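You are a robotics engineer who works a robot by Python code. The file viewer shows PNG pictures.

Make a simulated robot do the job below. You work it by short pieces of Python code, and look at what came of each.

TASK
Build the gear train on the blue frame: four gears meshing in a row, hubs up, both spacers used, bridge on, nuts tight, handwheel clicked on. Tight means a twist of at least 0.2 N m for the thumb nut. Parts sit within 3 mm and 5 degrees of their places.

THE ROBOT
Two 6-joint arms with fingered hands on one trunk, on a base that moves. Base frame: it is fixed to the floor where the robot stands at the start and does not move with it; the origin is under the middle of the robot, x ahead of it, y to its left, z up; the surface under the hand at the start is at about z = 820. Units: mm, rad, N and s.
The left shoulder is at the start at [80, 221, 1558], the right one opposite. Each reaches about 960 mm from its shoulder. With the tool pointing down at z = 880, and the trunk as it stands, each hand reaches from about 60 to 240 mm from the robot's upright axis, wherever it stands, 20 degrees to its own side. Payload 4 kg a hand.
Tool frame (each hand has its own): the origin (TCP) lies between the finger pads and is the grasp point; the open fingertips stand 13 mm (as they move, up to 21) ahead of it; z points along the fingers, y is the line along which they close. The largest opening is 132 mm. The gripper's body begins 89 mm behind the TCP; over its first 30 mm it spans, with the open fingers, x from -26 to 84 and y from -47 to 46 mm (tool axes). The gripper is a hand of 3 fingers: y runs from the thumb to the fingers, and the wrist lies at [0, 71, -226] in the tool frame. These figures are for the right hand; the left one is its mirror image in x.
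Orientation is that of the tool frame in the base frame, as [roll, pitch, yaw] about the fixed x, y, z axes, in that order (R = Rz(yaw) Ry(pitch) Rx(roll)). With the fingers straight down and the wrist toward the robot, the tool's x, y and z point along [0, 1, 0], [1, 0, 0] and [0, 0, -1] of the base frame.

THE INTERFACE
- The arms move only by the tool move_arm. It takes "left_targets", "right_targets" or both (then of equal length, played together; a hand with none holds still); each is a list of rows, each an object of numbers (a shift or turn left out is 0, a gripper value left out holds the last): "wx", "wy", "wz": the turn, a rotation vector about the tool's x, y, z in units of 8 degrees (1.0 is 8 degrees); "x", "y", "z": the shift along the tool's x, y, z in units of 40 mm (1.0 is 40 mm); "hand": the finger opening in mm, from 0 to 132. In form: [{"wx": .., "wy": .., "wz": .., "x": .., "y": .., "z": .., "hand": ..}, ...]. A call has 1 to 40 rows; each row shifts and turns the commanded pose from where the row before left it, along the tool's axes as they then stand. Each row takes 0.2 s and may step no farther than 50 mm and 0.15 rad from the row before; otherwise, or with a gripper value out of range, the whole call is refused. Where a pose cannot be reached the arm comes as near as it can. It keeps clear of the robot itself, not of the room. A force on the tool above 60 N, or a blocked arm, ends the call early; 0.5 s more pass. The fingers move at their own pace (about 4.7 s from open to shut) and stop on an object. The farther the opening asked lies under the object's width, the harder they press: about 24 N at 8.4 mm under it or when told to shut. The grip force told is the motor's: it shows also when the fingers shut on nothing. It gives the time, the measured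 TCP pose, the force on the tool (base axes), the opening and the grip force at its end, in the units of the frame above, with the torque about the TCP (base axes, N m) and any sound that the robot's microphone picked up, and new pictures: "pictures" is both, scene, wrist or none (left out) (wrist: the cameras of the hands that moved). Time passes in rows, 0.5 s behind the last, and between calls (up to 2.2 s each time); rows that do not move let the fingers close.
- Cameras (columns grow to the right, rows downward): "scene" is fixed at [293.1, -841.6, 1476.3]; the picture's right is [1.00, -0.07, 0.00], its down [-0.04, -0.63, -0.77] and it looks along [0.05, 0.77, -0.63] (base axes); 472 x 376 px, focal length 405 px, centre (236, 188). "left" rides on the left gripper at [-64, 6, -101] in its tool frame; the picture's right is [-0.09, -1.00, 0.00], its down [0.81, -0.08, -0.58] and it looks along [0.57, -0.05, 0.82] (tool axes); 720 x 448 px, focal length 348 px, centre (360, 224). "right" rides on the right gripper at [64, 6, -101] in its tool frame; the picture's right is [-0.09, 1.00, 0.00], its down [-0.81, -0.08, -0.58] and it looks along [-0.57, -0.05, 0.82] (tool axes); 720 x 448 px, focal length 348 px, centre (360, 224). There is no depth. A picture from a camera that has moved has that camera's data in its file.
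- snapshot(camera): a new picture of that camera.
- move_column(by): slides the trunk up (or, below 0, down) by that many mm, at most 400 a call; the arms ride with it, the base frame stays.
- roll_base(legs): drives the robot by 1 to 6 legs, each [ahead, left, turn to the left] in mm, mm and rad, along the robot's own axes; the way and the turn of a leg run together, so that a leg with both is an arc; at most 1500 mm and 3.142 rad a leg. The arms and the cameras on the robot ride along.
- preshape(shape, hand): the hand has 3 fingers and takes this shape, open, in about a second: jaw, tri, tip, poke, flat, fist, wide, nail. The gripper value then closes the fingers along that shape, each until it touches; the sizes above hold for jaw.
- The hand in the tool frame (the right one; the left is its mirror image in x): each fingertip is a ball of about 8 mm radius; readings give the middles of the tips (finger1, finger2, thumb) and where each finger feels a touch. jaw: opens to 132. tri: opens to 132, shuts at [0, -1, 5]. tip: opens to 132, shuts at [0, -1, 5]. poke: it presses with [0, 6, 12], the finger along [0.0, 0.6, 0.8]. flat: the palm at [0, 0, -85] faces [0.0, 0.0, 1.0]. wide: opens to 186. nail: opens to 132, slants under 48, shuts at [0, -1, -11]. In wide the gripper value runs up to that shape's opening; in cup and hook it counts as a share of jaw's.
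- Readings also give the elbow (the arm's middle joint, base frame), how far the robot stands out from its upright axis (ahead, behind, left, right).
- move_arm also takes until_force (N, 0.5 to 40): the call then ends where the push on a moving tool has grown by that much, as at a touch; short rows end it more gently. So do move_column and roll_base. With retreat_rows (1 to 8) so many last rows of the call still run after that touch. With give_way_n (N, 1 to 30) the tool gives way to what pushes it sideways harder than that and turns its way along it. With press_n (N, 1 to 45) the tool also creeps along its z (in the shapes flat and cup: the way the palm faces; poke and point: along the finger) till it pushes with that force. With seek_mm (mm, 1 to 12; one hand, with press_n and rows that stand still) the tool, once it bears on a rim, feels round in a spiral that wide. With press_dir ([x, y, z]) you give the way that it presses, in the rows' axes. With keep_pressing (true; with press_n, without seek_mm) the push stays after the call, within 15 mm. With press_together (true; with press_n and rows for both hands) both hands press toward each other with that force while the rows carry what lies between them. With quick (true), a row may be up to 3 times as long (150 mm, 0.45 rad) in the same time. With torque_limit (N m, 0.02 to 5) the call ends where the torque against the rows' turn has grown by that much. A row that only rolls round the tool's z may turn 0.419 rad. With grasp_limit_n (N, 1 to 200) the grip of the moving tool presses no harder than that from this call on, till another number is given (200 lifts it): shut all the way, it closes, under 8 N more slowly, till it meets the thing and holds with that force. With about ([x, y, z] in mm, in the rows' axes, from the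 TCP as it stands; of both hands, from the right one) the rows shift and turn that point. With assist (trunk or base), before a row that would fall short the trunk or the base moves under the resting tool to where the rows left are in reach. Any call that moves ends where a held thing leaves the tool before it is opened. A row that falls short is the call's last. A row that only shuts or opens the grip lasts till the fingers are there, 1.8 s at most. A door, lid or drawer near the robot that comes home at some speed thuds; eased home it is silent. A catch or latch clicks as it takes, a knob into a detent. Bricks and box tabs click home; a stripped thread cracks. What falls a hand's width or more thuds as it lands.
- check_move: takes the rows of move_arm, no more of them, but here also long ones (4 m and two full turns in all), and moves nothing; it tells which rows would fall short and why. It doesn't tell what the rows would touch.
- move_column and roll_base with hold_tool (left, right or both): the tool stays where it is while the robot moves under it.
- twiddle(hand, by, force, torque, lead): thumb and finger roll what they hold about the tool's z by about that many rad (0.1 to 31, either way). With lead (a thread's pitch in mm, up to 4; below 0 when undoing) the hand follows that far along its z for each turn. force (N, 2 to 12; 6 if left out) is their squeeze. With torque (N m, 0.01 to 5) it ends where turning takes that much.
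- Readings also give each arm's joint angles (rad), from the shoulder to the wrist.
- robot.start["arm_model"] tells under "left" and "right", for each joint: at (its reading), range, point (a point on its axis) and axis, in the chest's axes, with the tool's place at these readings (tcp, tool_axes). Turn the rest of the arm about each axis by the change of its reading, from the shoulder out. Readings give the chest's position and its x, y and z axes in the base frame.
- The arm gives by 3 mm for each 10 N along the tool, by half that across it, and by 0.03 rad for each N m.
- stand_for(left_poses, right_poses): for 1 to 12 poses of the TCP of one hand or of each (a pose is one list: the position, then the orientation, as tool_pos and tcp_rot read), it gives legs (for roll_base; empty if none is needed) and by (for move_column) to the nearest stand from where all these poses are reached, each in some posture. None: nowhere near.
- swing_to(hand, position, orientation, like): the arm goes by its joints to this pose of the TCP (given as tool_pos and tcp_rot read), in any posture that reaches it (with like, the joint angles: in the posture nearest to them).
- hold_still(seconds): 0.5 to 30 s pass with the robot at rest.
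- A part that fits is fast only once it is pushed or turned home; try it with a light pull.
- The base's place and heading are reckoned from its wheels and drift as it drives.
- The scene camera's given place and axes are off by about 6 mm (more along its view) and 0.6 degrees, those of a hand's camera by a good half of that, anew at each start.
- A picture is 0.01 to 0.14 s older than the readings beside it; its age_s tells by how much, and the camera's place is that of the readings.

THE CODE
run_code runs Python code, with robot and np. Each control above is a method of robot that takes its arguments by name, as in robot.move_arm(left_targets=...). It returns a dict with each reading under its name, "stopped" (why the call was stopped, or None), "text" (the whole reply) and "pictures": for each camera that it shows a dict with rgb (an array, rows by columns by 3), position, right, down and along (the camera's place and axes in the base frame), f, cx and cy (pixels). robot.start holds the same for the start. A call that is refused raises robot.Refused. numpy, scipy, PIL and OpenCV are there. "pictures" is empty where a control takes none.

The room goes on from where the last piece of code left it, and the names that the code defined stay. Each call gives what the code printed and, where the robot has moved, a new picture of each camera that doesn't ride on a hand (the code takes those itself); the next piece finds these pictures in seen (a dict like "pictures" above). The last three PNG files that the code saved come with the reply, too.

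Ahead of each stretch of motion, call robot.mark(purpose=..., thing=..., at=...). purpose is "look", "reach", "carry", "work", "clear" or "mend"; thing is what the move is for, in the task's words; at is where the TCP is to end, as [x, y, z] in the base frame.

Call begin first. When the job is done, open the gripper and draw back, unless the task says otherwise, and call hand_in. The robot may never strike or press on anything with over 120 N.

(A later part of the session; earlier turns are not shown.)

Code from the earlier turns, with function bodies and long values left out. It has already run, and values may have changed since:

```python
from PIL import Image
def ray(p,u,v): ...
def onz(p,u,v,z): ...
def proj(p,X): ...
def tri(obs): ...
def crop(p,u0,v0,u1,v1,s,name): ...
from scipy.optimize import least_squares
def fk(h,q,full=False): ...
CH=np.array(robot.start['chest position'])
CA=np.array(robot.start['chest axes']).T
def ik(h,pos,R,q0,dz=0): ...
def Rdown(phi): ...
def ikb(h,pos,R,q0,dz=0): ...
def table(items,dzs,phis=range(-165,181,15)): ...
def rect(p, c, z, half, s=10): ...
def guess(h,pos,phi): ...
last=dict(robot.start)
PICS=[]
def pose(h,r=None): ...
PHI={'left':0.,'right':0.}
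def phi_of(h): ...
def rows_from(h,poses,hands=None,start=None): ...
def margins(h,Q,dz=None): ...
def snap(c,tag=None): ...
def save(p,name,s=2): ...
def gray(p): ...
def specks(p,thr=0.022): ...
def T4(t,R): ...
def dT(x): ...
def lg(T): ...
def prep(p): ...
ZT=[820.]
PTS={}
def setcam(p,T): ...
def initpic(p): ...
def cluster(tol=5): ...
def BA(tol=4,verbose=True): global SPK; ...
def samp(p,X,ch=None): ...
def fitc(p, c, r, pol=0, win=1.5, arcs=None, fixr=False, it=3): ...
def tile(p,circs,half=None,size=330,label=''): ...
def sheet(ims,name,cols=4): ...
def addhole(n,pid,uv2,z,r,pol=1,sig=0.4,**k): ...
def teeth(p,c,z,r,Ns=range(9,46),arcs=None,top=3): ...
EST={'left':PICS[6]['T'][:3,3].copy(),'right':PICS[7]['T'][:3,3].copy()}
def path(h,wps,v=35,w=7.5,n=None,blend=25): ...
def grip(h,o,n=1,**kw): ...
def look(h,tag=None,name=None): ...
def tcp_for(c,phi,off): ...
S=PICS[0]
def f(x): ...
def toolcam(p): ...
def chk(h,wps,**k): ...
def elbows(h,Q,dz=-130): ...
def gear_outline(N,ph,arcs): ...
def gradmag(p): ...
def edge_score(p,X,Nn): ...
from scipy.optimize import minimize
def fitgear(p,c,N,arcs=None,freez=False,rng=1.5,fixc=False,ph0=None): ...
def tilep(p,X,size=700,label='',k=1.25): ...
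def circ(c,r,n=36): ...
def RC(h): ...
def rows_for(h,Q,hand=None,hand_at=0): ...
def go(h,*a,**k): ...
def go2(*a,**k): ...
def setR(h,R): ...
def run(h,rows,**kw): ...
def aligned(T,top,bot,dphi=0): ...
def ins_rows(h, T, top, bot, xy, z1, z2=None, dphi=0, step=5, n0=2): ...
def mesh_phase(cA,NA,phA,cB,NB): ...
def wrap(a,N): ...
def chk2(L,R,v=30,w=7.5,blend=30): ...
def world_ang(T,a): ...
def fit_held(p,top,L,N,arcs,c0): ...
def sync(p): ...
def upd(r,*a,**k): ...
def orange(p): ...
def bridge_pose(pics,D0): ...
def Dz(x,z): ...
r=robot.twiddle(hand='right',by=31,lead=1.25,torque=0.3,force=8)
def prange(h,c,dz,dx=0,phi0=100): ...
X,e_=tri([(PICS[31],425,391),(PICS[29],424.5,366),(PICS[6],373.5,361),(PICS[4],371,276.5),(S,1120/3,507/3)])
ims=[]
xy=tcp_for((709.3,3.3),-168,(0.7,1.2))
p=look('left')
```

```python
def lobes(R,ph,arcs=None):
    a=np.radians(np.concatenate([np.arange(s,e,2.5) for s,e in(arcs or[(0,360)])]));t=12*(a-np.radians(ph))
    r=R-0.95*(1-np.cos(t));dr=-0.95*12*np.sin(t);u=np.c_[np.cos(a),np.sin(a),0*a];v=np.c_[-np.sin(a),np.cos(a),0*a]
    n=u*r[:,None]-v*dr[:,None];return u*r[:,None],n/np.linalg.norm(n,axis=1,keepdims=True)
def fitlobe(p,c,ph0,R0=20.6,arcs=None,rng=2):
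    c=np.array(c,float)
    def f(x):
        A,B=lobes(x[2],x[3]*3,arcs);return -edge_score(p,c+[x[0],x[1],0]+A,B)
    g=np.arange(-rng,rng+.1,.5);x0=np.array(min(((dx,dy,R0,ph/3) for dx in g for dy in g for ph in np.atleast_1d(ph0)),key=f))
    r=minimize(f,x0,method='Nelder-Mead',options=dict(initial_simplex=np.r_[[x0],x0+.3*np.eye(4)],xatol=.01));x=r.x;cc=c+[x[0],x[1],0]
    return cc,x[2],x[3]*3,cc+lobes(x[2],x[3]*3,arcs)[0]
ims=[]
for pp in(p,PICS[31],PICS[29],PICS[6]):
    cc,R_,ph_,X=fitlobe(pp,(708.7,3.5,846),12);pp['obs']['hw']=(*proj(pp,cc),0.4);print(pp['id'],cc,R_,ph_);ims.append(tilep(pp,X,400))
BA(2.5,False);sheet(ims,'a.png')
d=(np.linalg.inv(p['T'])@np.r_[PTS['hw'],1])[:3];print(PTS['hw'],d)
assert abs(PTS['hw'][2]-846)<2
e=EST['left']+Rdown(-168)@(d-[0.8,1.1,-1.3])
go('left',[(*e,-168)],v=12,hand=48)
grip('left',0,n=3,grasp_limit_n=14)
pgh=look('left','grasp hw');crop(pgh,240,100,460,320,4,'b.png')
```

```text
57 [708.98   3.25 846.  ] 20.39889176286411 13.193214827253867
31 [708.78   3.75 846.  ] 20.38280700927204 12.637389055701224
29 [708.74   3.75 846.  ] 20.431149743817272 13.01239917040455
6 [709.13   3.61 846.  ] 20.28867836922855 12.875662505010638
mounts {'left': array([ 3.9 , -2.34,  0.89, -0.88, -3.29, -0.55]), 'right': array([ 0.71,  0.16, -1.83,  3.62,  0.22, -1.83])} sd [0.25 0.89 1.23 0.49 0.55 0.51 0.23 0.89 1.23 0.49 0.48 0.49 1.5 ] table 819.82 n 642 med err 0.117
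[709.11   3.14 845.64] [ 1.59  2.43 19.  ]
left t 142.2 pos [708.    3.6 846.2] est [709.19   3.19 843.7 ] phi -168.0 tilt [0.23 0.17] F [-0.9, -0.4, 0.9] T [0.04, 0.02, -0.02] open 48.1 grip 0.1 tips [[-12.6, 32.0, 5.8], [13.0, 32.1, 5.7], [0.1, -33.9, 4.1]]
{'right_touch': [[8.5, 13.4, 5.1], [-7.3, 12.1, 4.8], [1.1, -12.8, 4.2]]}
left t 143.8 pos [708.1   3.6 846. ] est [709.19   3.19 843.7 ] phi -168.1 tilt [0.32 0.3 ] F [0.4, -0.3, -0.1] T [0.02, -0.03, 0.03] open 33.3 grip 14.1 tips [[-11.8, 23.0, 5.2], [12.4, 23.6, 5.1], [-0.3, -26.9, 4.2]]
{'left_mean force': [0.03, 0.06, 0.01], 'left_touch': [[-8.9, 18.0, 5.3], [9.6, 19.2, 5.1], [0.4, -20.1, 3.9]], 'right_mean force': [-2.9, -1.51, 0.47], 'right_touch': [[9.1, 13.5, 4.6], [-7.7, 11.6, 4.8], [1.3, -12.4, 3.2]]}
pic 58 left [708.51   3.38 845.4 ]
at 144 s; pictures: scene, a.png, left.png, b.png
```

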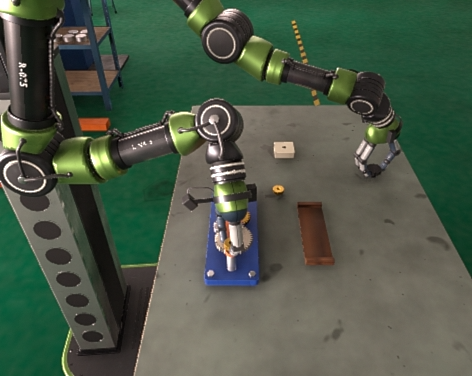

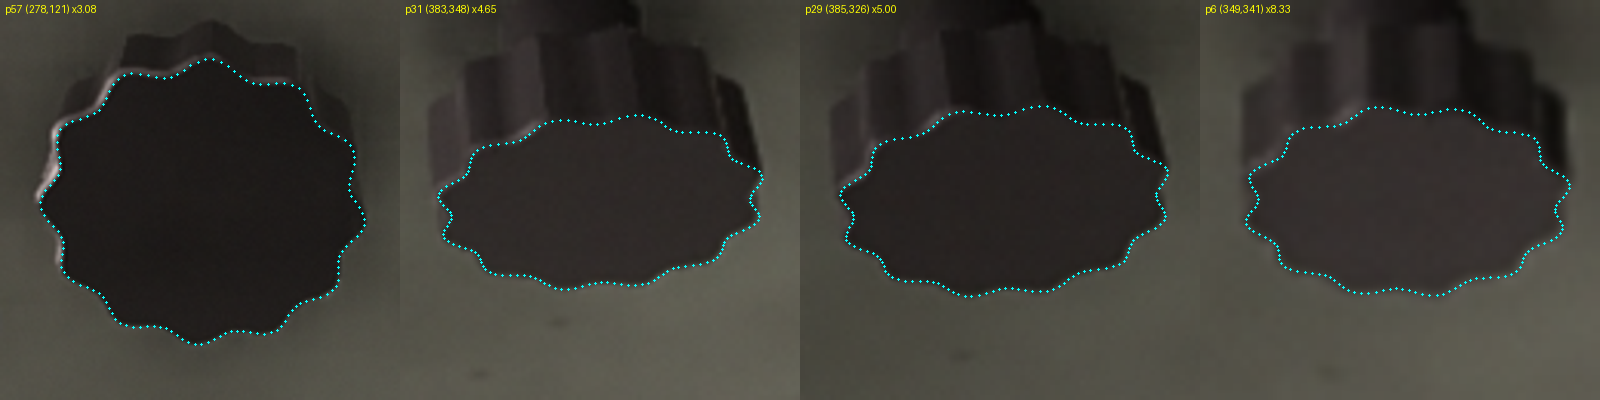

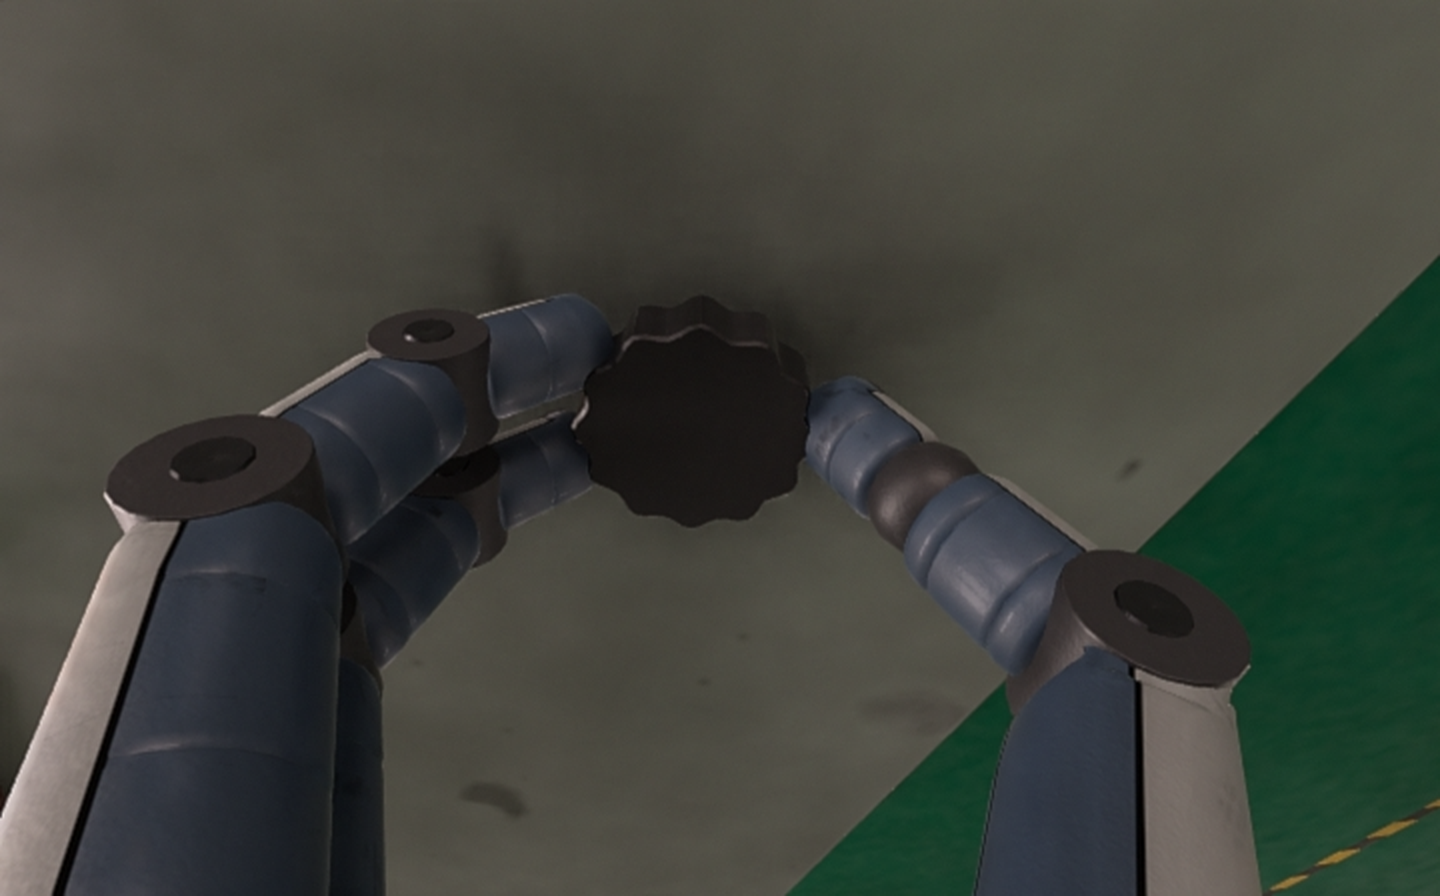

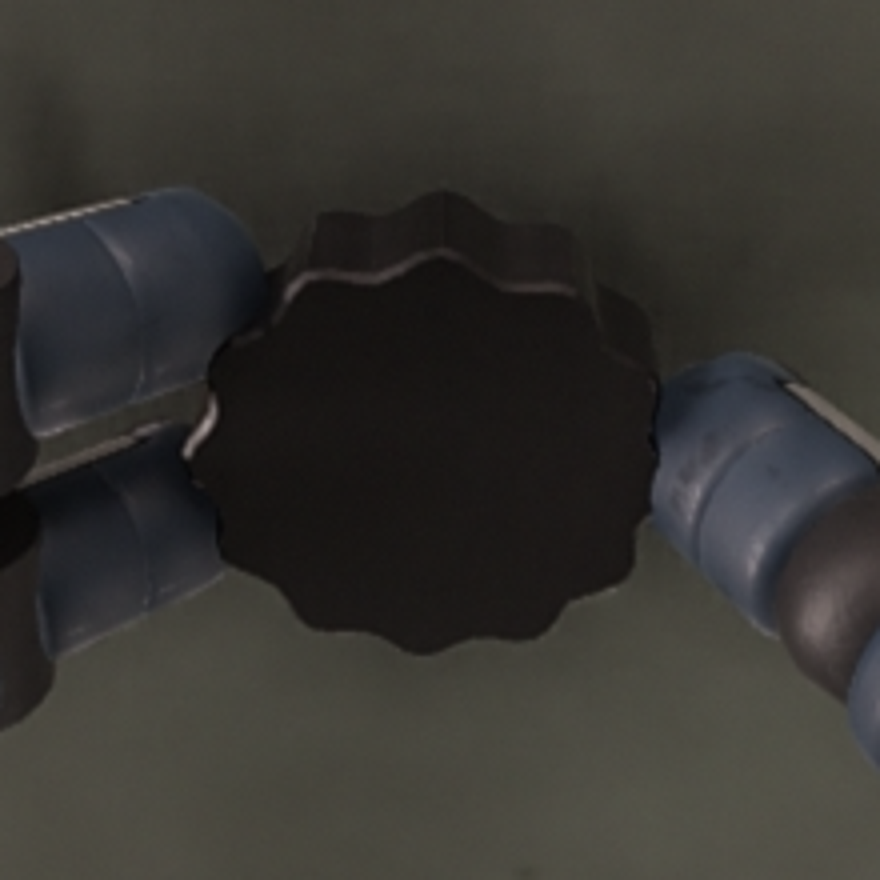

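```python
robot.mark(purpose='carry',thing='handwheel',at=[530,190,1045])
e=EST['left'].copy()
Q=path('left',[(*e[:2],885,-168),(530,190,895,-162)],v=32,blend=25)
a=rows_for('left',Q);b=[{'hand':38.}]*len(a)
print(robot.check_move(left_targets=a)['text'].split('\n')[0])
r=robot.move_arm(left_targets=a,right_targets=b);EST['left']=Q[-1,:3].copy();PHI['left']=Q[-1,3];upd(r)
robot.mark(purpose='work',thing='right thumb nut',at=[312,-297,911])
r=robot.move_column(by=150,hold_tool='right');EST['left'][2]+=150;upd(r);print(r['text'][-500:])
p=look('right');BA(2.5,False);print(p['T'][:3,3],p['x'],'stud in tool',np.linalg.inv(p['T'])@np.r_[PTS['studR'],1])
```

```text
every row is in reach
left t 146.9 pos [528.4 192.6 895.9] est [530. 190. 895.] phi -162.0 tilt [-0.02  0.17] F [-0.6, -0.9, -0.2] T [0.0, -0.01, -0.03] open 33.3 grip 13.8 tips [[-11.8, 23.0, 5.2], [12.4, 23.6, 5.1], [-0.3, -26.9, 4.2]]
right t 146.9 pos [ 313.1 -297.2  911.4] est [ 312.38 -298.16  910.83] phi 99.9 tilt [-0.18  0.35] F [0.2, 0.6, 0.7] T [0.03, 0.0, -0.03] open 38.4 grip 0.0 tips [[12.2, 26.8, 4.7], [-12.3, 27.0, 5.0], [-0.5, -27.3, 4.5]]
{'left_touch': [[-8.9, 18.4, 4.9], [9.0, 18.8, 5.0], [-0.6, -19.3, 4.1]]}
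left t 149.7 pos [ 528.5  193.1 1046.6] est [ 530.  190. 1045.] phi -162.0 tilt [0.01 0.06] F [0.0, 0.2, 0.3] T [0.0, 0.07, 0.02] open 33.3 grip 13.8 tips [[-11.8, 23.0, 5.2], [12.4, 23.6, 5.1], [-0.3, -26.9, 4.2]]
right t 149.7 pos [ 313.4 -297.   911.4] est [ 312.38 -298.16  910.83] phi 100.0 tilt [-0.18  0.35] F [-0.1, 0.4, 0.2] T [-0.01, -0.03, 0.01] open 38.4 grip 0.1 tips [[12.2, 26.8, 4.7], [-12.3, 27.0, 5.0], [-0.5, -27.3, 4.5]]
{'left_touch': [[-9.1, 18.1, 4.5], [8.0, 19.1, 5.3], [0.4, -20.1, 4.9]]}
, -0.03, 0.01]
right_opening: 38.4
right_gripper_force: 0.1
right_shape: tip
right_fingertips: [[12.2, 26.8, 4.7], [-12.3, 27.0, 5.0], [-0.5, -27.3, 4.5]]
right_joint angles: [0.04, -0.407, 0.0, 1.847, -0.695, -1.335, -1.653]
right_elbow: [-32.1, -214.1, 1220.1]
trunk travel left (down, up): [-831.0, 9.0]
robot x, y, heading: [-0.6, 2.5, 0.003]
stands out: [596.0, 290.0, 301.0, 367.0]
chest position: [1.2, 0.2, 1578.9]
chest axes: [[1.0, 0.0, -0.0012], [0.0, 1.0, 0.0001], [0.0012, -0.0001, 1.0]]
pic 59 right [ 312.58 -297.71  911.15]
mounts {'left': array([ 3.94, -2.44,  0.95, -0.91, -3.43, -0.46]), 'right': array([ 0.77,  0.13, -1.74,  3.59,  0.23, -1.72])} sd [0.25 0.89 1.23 0.49 0.54 0.5  0.22 0.89 1.23 0.48 0.47 0.48 1.5 ] table 819.76 n 658 med err 0.115
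[ 313.52 -297.58  910.44] [-0.95 -0.04  0.7  -0.52 -0.7   0.52] stud in tool [1.73 0.9  9.15 1.  ]
at 150 s; pictures: scene, right.png
```

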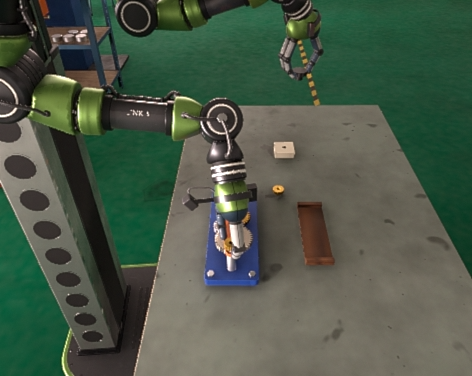

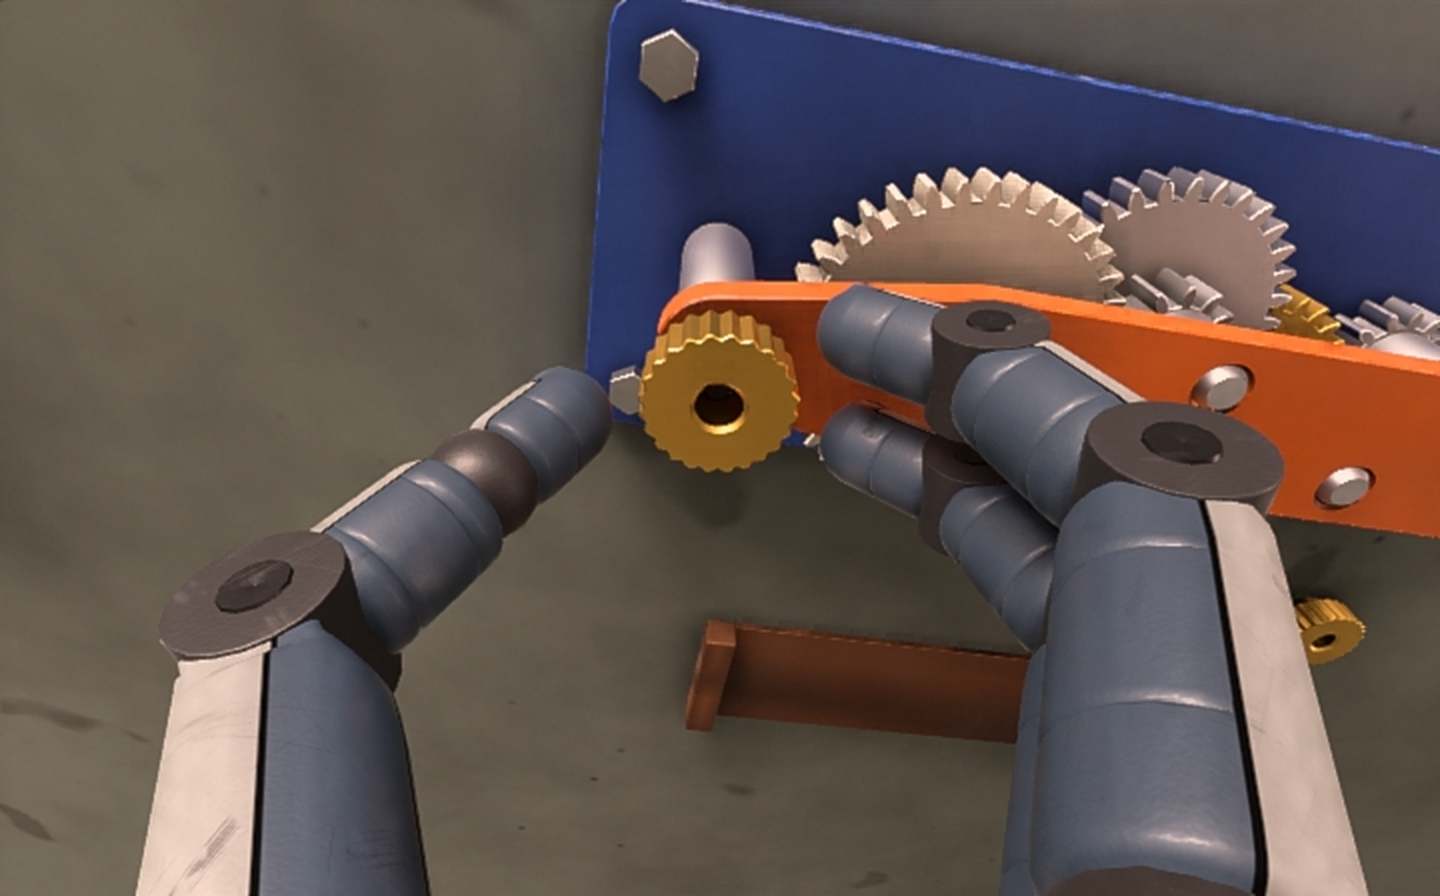

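```python
sync(p)
def roll(deg,maxd=22,ease=8):
    # deg>0 = clockwise from above (about tool z)
    a=abs(deg);n=int(np.ceil((a-2*ease)/maxd));st=[ease]+[(a-2*ease)/n]*n+[ease] if a>2.5*ease else [a/3]*3
    return [{'wz':float(np.sign(deg)*s/8)} for s in st]
for hi in(150,146,143,140):
    print(hi,robot.check_move(right_targets=[{'x':1.7/40,'y':.9/40}]+roll(100-hi))['text'].split('\n')[0][:110])
for lo in(45,40,35,30):
    print(lo,robot.check_move(right_targets=[{'x':1.7/40,'y':.9/40}]+roll(100-lo))['text'].split('\n')[0][:110])
def nut_h(p,stud,z0):
    # height of the nut's bore rim, from where its centre is seen against the stud's axis
    c,r,e_=fitc(p,np.r_[PTS[stud][:2],z0],4.35,pol=1,win=1.5,it=4);o,d=ray(p,*proj(p,c))
    t=((PTS[stud][:2]-o[:2])@d[:2])/(d[:2]@d[:2]);X=o+t*d;return X[2],X[:2]-PTS[stud][:2],r,tile(p,[(c,r)])
for pp in(PICS[55],PICS[56],p):print(nut_h(pp,'studR',909.5)[:3])
```

```text
sync right [ 313.52 -297.58  910.44] 99.96133583035905 [0.44 0.17 0.  ]
150 every row is in reach
146 every row is in reach
143 every row is in reach
140 every row is in reach
45 every row is in reach
40 every row is in reach
35 every row is in reach
30 every row is in reach
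(np.float64(909.5423659261138), array([-0.07,  0.11]), np.float64(4.390578447546591))
(np.float64(909.6179995526396), array([ 0.03, -0.29]), np.float64(4.389473649868195))
(np.float64(909.5457439018841), array([ 0.01, -0.11]), np.float64(4.2848849337819))
at 150 s; pictures: scene
```

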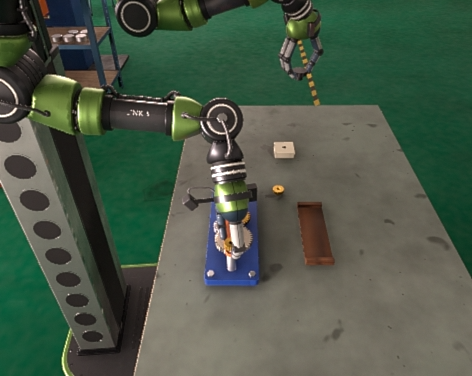

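```python
print([(a,margins('right',np.array([[311.7,-296.9,910,x] for x in np.linspace(100,a,6)]))[-1]) for a in(30,35,40,145,150)],elbows('right',[(311.7,-296.9,910,145)],20))
def strokes(n,deg,first_back=True):
    rows=[]
    for i in range(n):
        if i or first_back:
            rows+=[{'hand':31.}];b=roll(-deg);b[-1]['z']=1.25*deg/360/40;rows+=b
        rows+=[{'hand':12.}]+roll(deg)
    return rows
Q=path('right',[(*PTS['studR'][:2],910.3,144)],w=8.3,n=8)
rows=rows_for('right',Q,31)+strokes(2,104,False);print(len(rows))
r=run('right',rows,grasp_limit_n=8,torque_limit=0.25)
p=look('right');BA(2.5,False);print(p['T'][:3,3],nut_h(p,'studR',909)[:3])
```

```text
[(30, -0.02), (35, 0.02), (40, 0.05), (145, 0.46), (150, 0.3)] [[ -69.76 -191.68 1233.51    0.46    0.  ]]
29
right t 159.2 pos [ 311.2 -297.6  910. ] est [ 311.64 -296.92  909.94] phi 39.9 tilt [-0.   -0.23] F [-0.2, -3.4, 0.5] T [0.03, -0.01, -0.01] open 20.7 grip 7.9 tips [[11.4, 16.7, 5.5], [-12.3, 17.4, 4.0], [0.0, -19.7, 4.1]]
{'left_touch': [[-9.6, 18.2, 5.6], [8.7, 18.5, 6.1], [0.0, -19.3, 4.4]], 'right_touch': [[8.2, 11.5, 5.2], [-7.9, 11.6, 4.3], [-0.9, -13.7, 3.6]]}
pic 60 right [ 310.49 -296.98  909.4 ]
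mounts {'left': array([ 3.92, -2.45,  0.92, -0.91, -3.47, -0.43]), 'right': array([ 0.8 ,  0.1 , -1.75,  3.49,  0.31, -1.71])} sd [0.25 0.89 1.23 0.49 0.54 0.5  0.21 0.89 1.23 0.46 0.46 0.47 1.5 ] table 819.78 n 674 med err 0.118
[ 310.97 -296.75  909.35] (np.float64(908.5943321899363), array([-0.04, -0.03]), np.float64(4.386633725012314))
at 159 s; pictures: scene, right.png
```

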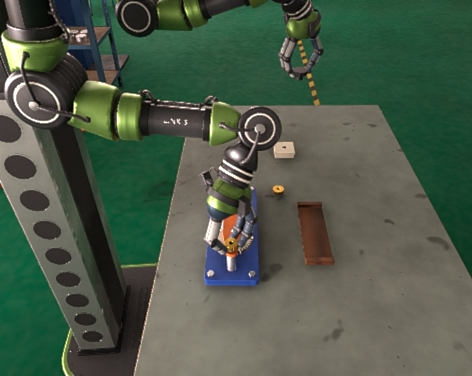

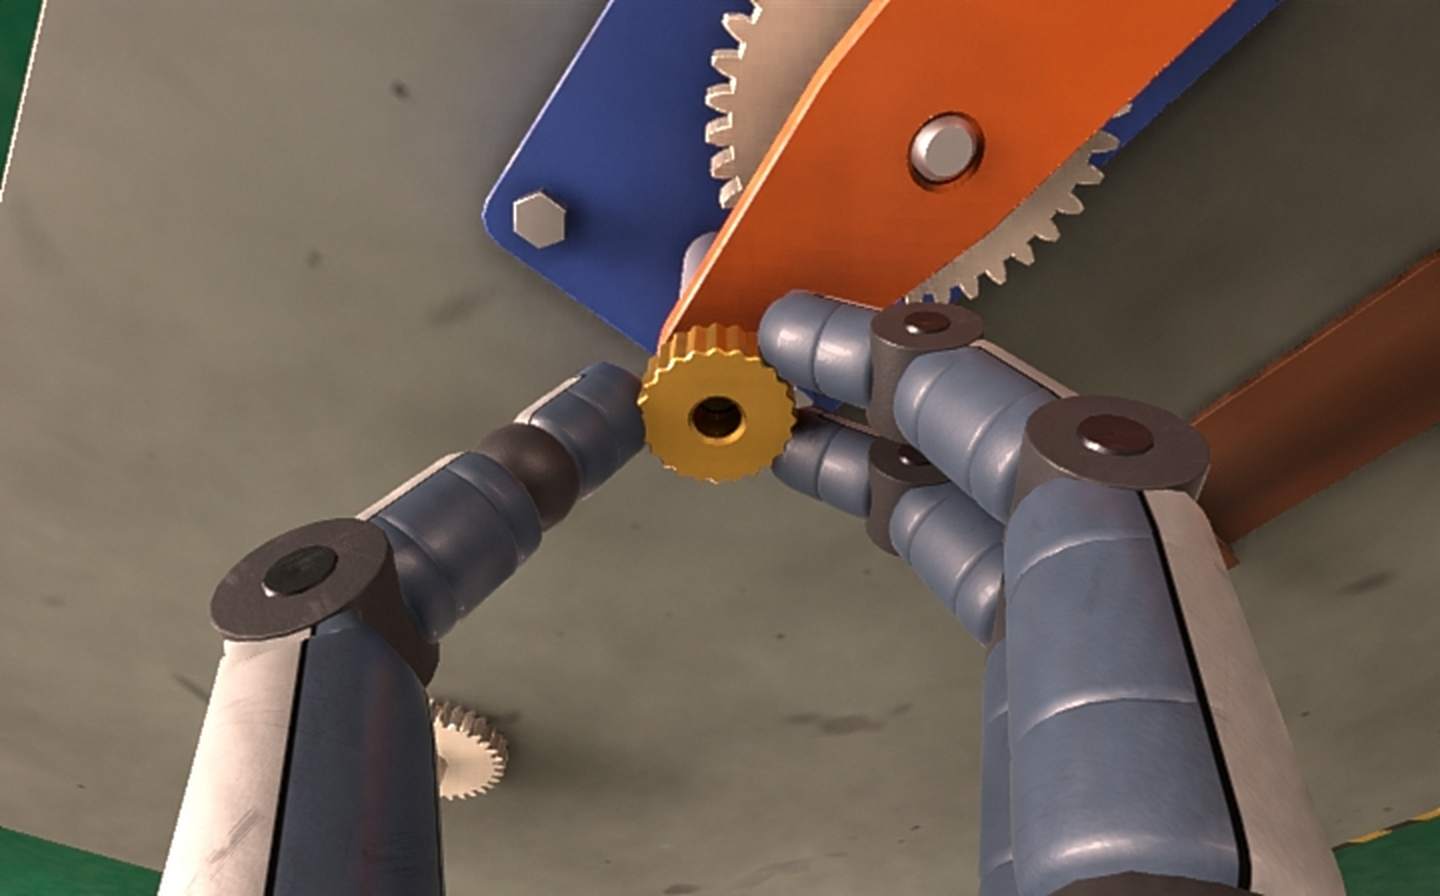

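```python
def quick_loc(p):
    # pose of one picture against the known specks
    C=SPK;O=[]
    for u,v,_,s in p['sp']:
        X=onz(p,u,v,ZT[0]);dd=np.linalg.norm(C-X[:2],axis=1)
        if dd.min()<3.5 and np.linalg.norm(X-p['position'])<480:O.append((np.r_[C[dd.argmin()],ZT[0]],u,v))
    O+=[(PTS[n],o[0],o[1]) for n,o in p['obs'].items() if n in PTS]
    def f(x):
        p['x']=x;initpic(p);return np.r_[np.concatenate([(proj(p,X)-[u,v])/.3 for X,u,v in O]),x/[.65,.65,.65,1.2,1.2,1.2]]
    if O:s=least_squares(f,np.zeros(6),loss='soft_l1',f_scale=2);f(s.x)
    return len(O)
for k in range(4):
    r=run('right',strokes(2,104),grasp_limit_n=8,torque_limit=0.2)
    p=look('right');n=quick_loc(p);print(n,p['T'][:3,3],nut_h(p,'studR',p['T'][2,3]-1)[:3])
    if r['stopped']:break
```

```text
right t 168.7 pos [ 311.7 -297.8  909.7] est [ 311.64 -296.92  909.22] phi 39.8 tilt [ 0.29 -0.21] F [0.1, -2.2, 0.7] T [0.01, 0.03, 0.06] open 21.4 grip 7.8 tips [[11.4, 16.7, 5.5], [-11.7, 16.0, 4.9], [0.0, -19.7, 4.1]]
{'left_touch': [[-8.3, 17.9, 4.8], [9.1, 18.7, 4.2], [-0.6, -19.6, 4.0]], 'right_touch': [[8.0, 12.1, 4.7], [-7.5, 12.1, 4.7], [-0.3, -13.0, 3.6]]}
pic 61 right [ 310.94 -297.18  909.11]
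13 [ 311.47 -296.91  908.95] (np.float64(907.8915055622416), array([0.05, 0.03]), np.float64(4.323571817884068))
right t 179.0 pos [ 309.8 -297.7  908.1] est [ 311.64 -296.92  908.49] phi 40.1 tilt [ 0.17 -0.15] F [-1.3, -1.9, 0.2] T [0.02, 0.01, 0.04] open 21.1 grip 8.2 tips [[11.4, 16.7, 5.5], [-11.8, 16.5, 5.0], [0.4, -19.3, 4.9]]
{'left_touch': [[-9.1, 19.2, 5.4], [8.4, 18.9, 5.0], [0.2, -18.7, 4.5]], 'right_touch': [[8.0, 11.5, 4.8], [-8.8, 12.6, 4.4], [0.5, -13.2, 3.3]]}
pic 62 right [ 309.59 -296.69  907.98]
15 [ 310.72 -297.03  907.48] (np.float64(906.8717907522436), array([-0.13, -0.09]), np.float64(4.405600042406965))
right t 188.9 pos [ 312.5 -298.5  909. ] est [ 311.64 -296.92  907.77] phi 39.9 tilt [ 0.03 -0.27] F [-0.6, -5.0, -0.3] T [0.0, 0.02, 0.02] open 20.7 grip 7.8 tips [[11.8, 17.5, 4.0], [-11.0, 15.8, 5.5], [0.4, -19.3, 4.9]]
{'left_touch': [[-8.3, 18.1, 5.4], [9.4, 18.8, 4.2], [0.0, -19.8, 4.1]], 'right_touch': [[7.0, 11.9, 3.7], [-7.2, 11.3, 5.4], [-0.2, -13.0, 3.3]]}
pic 63 right [ 311.42 -297.95  909.04]
14 [ 311.54 -297.51  908.54] (np.float64(906.5356631457903), array([-0.04, -0.02]), np.float64(4.340340591312007))
right t 199.4 pos [ 311.7 -297.6  906.7] est [ 311.64 -296.92  907.05] phi 40.1 tilt [-0.05 -0.26] F [-1.0, -3.4, 0.8] T [0.0, -0.03, 0.04] open 21.9 grip 7.8 tips [[11.4, 16.9, 5.3], [-11.6, 15.7, 4.0], [-0.4, -20.2, 4.4]]
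{'left_touch': [[-9.5, 17.7, 4.8], [9.3, 19.0, 4.4], [0.2, -20.1, 4.4]], 'right_touch': [[8.6, 11.7, 4.7], [-8.5, 10.9, 4.1], [0.2, -13.1, 4.1]]}
pic 64 right [ 311.41 -297.72  906.59]
15 [ 311.64 -297.39  906.28] (np.float64(905.6776050590134), array([-0.13, -0.09]), np.float64(4.380158653634105))
at 199 s; pictures: scene, right.png
```

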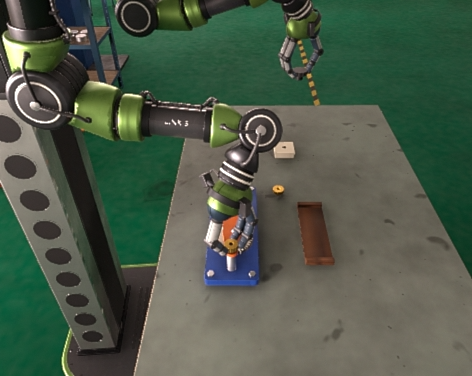

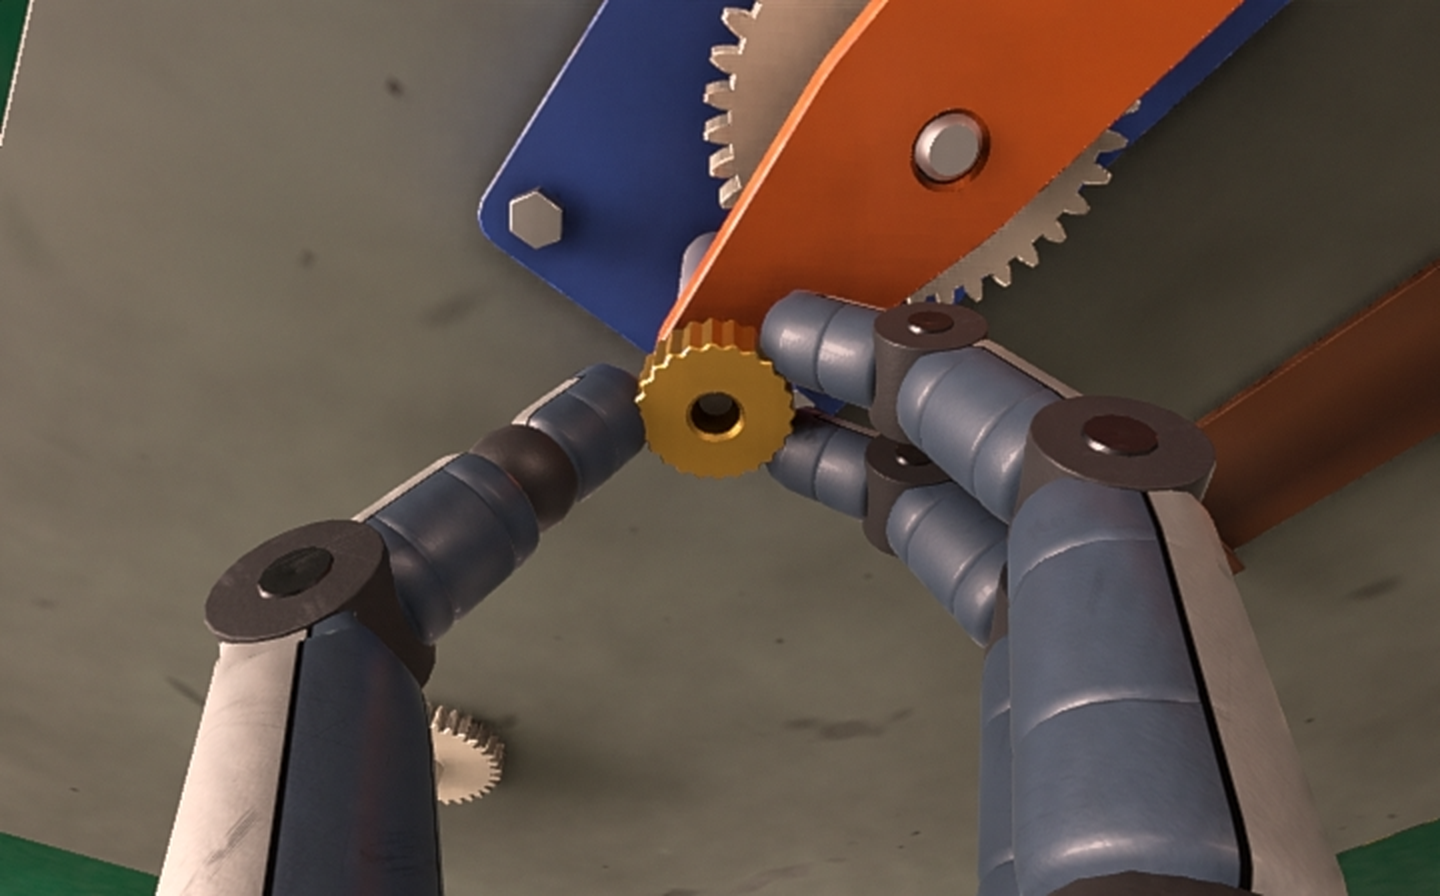

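```python
for k in range(4):
    r=run('right',strokes(1,104),grasp_limit_n=10,torque_limit=0.15)
    p=look('right');n=quick_loc(p);print(n,p['T'][:3,3],nut_h(p,'studR',905.2)[:3])
    if r['stopped'] or last['right_ft_torque'][2]>0.1:break
```

```text
right t 204.6 pos [ 311.4 -297.5  906.9] est [ 311.64 -296.92  906.69] phi 40.3 tilt [ 0.12 -0.2 ] F [-0.3, -3.1, 0.4] T [-0.04, 0.0, -0.01] open 19.6 grip 10.3 tips [[11.4, 16.9, 5.3], [-12.8, 16.2, 4.9], [-0.4, -20.2, 4.4]]
{'left_touch': [[-9.6, 17.6, 4.5], [9.1, 18.8, 4.2], [-0.2, -20.1, 4.3]], 'right_touch': [[7.5, 11.8, 4.8], [-7.8, 11.6, 5.2], [0.4, -13.1, 3.5]]}
pic 65 right [ 310.78 -297.23  906.87]
13 [ 311.38 -297.31  906.49] (np.float64(905.2943735243758), array([-0.18, -0.12]), np.float64(4.3664691576594565))
right t 209.8 pos [ 311.3 -296.9  905.9] est [ 311.64 -296.92  906.33] phi 40.1 tilt [-0.13 -0.34] F [0.2, -3.0, -0.8] T [-0.02, 0.03, 0.03] open 19.7 grip 9.9 tips [[11.4, 16.9, 5.3], [-12.8, 16.2, 4.9], [-0.4, -20.2, 4.4]]
{'left_touch': [[-9.0, 18.3, 4.7], [9.8, 19.4, 5.1], [-0.3, -20.5, 3.5]], 'right_touch': [[8.2, 11.8, 5.7], [-7.1, 10.8, 5.4], [-0.1, -13.1, 4.0]]}
pic 66 right [ 310.78 -296.9   905.34]
15 [ 311.46 -297.23  905.33] (np.float64(904.9726233377223), array([-0.06, -0.04]), np.float64(4.281795268117614))
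right t 215.1 pos [ 310.8 -296.8  906.4] est [ 311.64 -296.92  905.97] phi 40.3 tilt [ 0.08 -0.23] F [0.3, -3.6, -0.6] T [0.02, -0.03, 0.01] open 20.0 grip 9.8 tips [[11.4, 16.9, 5.3], [-12.8, 16.2, 4.9], [0.9, -19.2, 3.6]]
{'left_touch': [[-9.9, 17.7, 4.9], [9.5, 18.5, 5.7], [-0.5, -20.1, 3.7]], 'right_touch': [[7.4, 12.5, 5.9], [-7.9, 10.7, 5.4], [0.4, -13.6, 3.5]]}
pic 67 right [ 310.32 -296.64  905.94]
14 [ 310.93 -297.1   905.88] (np.float64(904.6280383128852), array([-0.11, -0.07]), np.float64(4.277141511544303))
right t 220.2 pos [ 311.  -298.2  905.5] est [ 311.64 -296.92  905.61] phi 40.3 tilt [-0.05 -0.26] F [-1.9, -2.6, 0.5] T [0.03, 0.0, 0.02] open 20.3 grip 9.1 tips [[12.4, 15.9, 4.2], [-12.8, 16.2, 4.9], [0.4, -20.3, 4.0]]
{'left_touch': [[-9.2, 17.8, 4.2], [9.5, 18.6, 5.0], [0.2, -19.7, 4.2]], 'right_touch': [[8.8, 10.5, 3.6], [-7.6, 12.8, 4.9], [-0.4, -13.1, 4.1]]}
pic 68 right [ 310.9  -297.18  905.29]
14 [ 310.87 -296.63  905.1 ] (np.float64(904.2080595679944), array([-0.11, -0.07]), np.float64(4.436667195674703))
at 220 s; pictures: scene, right.png
```

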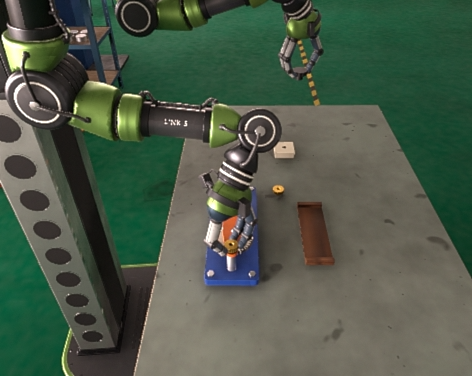

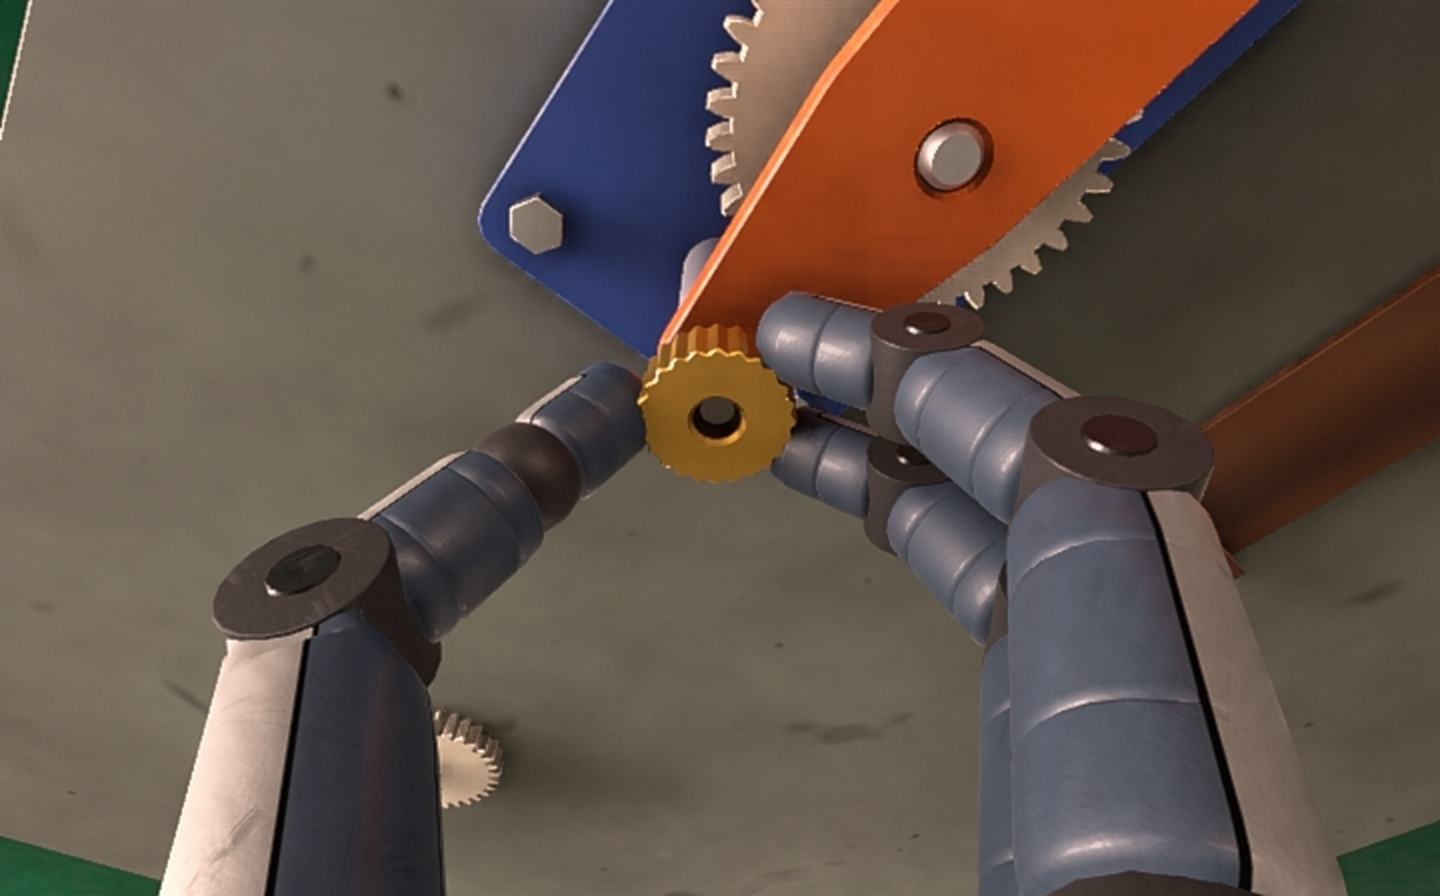

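```python
def strokes(n,deg,first_back=True,lead=1.25):
    rows=[]
    for i in range(n):
        if i or first_back:
            rows+=[{'hand':31.}];b=roll(-deg)
            if lead:b[-1]['z']=lead*deg/360/40
            rows+=b
        rows+=[{'hand':12.}]+roll(deg)
    return rows
for k in range(3):
    r=run('right',strokes(1,104,lead=0),grasp_limit_n=10,torque_limit=0.15)
    p=look('right');n=quick_loc(p);print(n,p['T'][:3,3],nut_h(p,'studR',904)[:3])
    if r['stopped'] or last['right_ft_torque'][2]>0.1:break
```

```text
right t 225.4 pos [ 311.  -298.   905.9] est [ 311.64 -296.92  905.61] phi 40.1 tilt [ 0.2  -0.28] F [-2.0, -1.6, 0.3] T [0.04, -0.02, 0.15] open 21.6 grip 9.6 tips [[12.4, 15.9, 4.2], [-12.0, 17.0, 3.7], [0.4, -20.3, 4.0]]
{'left_touch': [[-8.8, 17.5, 4.9], [8.4, 19.2, 4.8], [-0.4, -20.1, 3.8]], 'right_touch': [[7.2, 10.6, 4.3], [-8.5, 12.0, 4.7], [-0.1, -12.4, 3.9]]}
pic 69 right [ 310.84 -297.03  905.67]
15 [ 310.89 -296.49  905.44] (np.float64(904.1482196345195), array([-0.03, -0.02]), np.float64(4.409179838440658))
at 225 s; pictures: scene, right.png
```

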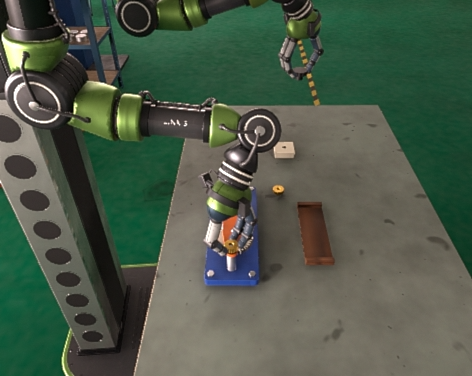

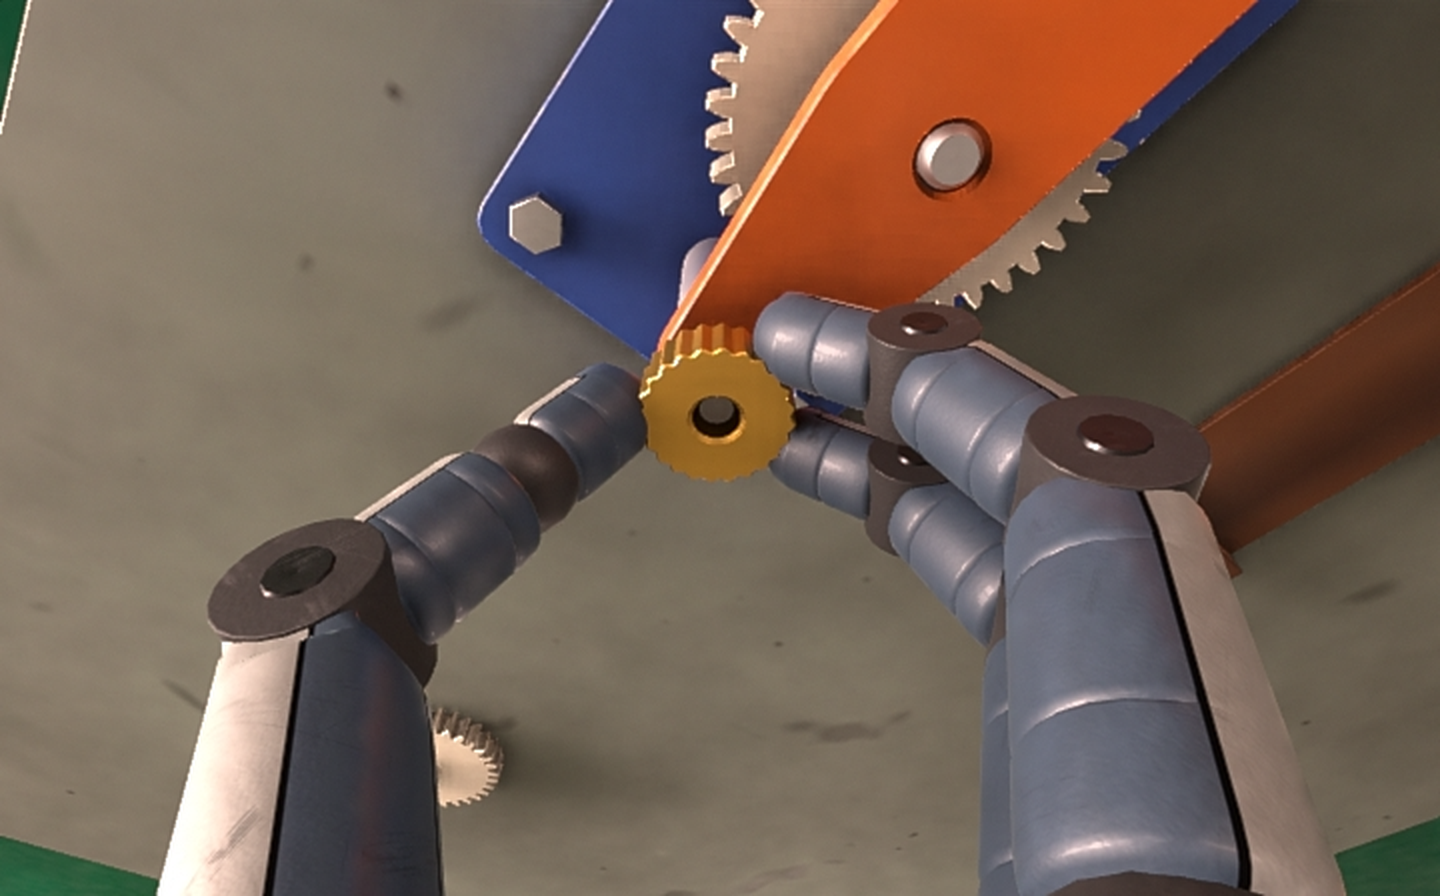

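```python
run('right',[{'hand':31.}]+roll(-85)+[{'hand':0.},{'hand':0.}],grasp_limit_n=22)
r=run('right',[{'wz':0.5}]*18,torque_limit=0.3)
print(r['text'][-400:])
p=look('right');n=quick_loc(p);print(n,p['T'][:3,3],nut_h(p,'studR',904)[:3])
```

```text
right t 230.4 pos [ 311.8 -297.6  905.4] est [ 311.64 -296.92  905.61] phi 124.9 tilt [-0.02 -0.47] F [2.4, -1.7, -0.5] T [0.04, 0.01, -0.01] open 19.5 grip 21.9 tips [[11.7, 16.0, 5.4], [-11.2, 15.4, 5.8], [0.0, -19.3, 3.0]]
{'left_mean force': [0.09, -0.16, -0.37], 'left_touch': [[-9.0, 17.7, 4.9], [8.6, 19.2, 4.7], [-0.3, -20.2, 3.3]], 'right_mean force': [0.95, -0.62, -0.05], 'right_touch': [[8.2, 10.4, 5.7], [-7.8, 10.7, 5.4], [-0.9, -12.8, 3.3]]}
right t 237.8 pos [ 305.1 -294.6  905.3] est [ 311.64 -296.92  905.61] phi 53.6 tilt [-0.5 -0.1] F [-8.9, 5.9, -0.3] T [0.05, -0.05, 0.26] open 17.9 grip 22.2 tips [[11.7, 6.7, 3.6], [-11.7, 19.9, 5.2], [0.4, -17.7, 2.8]]
{'left_touch': [[-7.8, 17.5, 4.6], [8.8, 18.9, 4.8], [0.0, -19.4, 4.2]], 'right_touch': [[6.5, 6.1, 2.1], [-10.2, 15.1, 5.2], [-1.9, -10.9, 2.8]]}
: [0.065, -0.278, 0.0, 1.731, -0.595, -1.834, -1.049]
right_elbow: [14.2, -212.6, 1207.5]
right joints allow a turn about the tool's z of: [0.349, -1.745]
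trunk travel left (down, up): [-831.0, 9.0]
robot x, y, heading: [-0.6, 2.6, 0.003]
stands out: [596.0, 290.0, 302.0, 351.0]
chest position: [-0.1, 1.0, 1578.8]
chest axes: [[1.0, 0.0001, -0.0002], [-0.0001, 1.0, -0.0006], [0.0002, 0.0006, 1.0]]
pic 70 right [ 304.51 -294.01  904.84]
10 [ 304.94 -293.92  904.45] (np.float64(903.9738705085822), array([-0.01, -0.01]), np.float64(4.370201632482562))
at 238 s; pictures: scene, right.png
```

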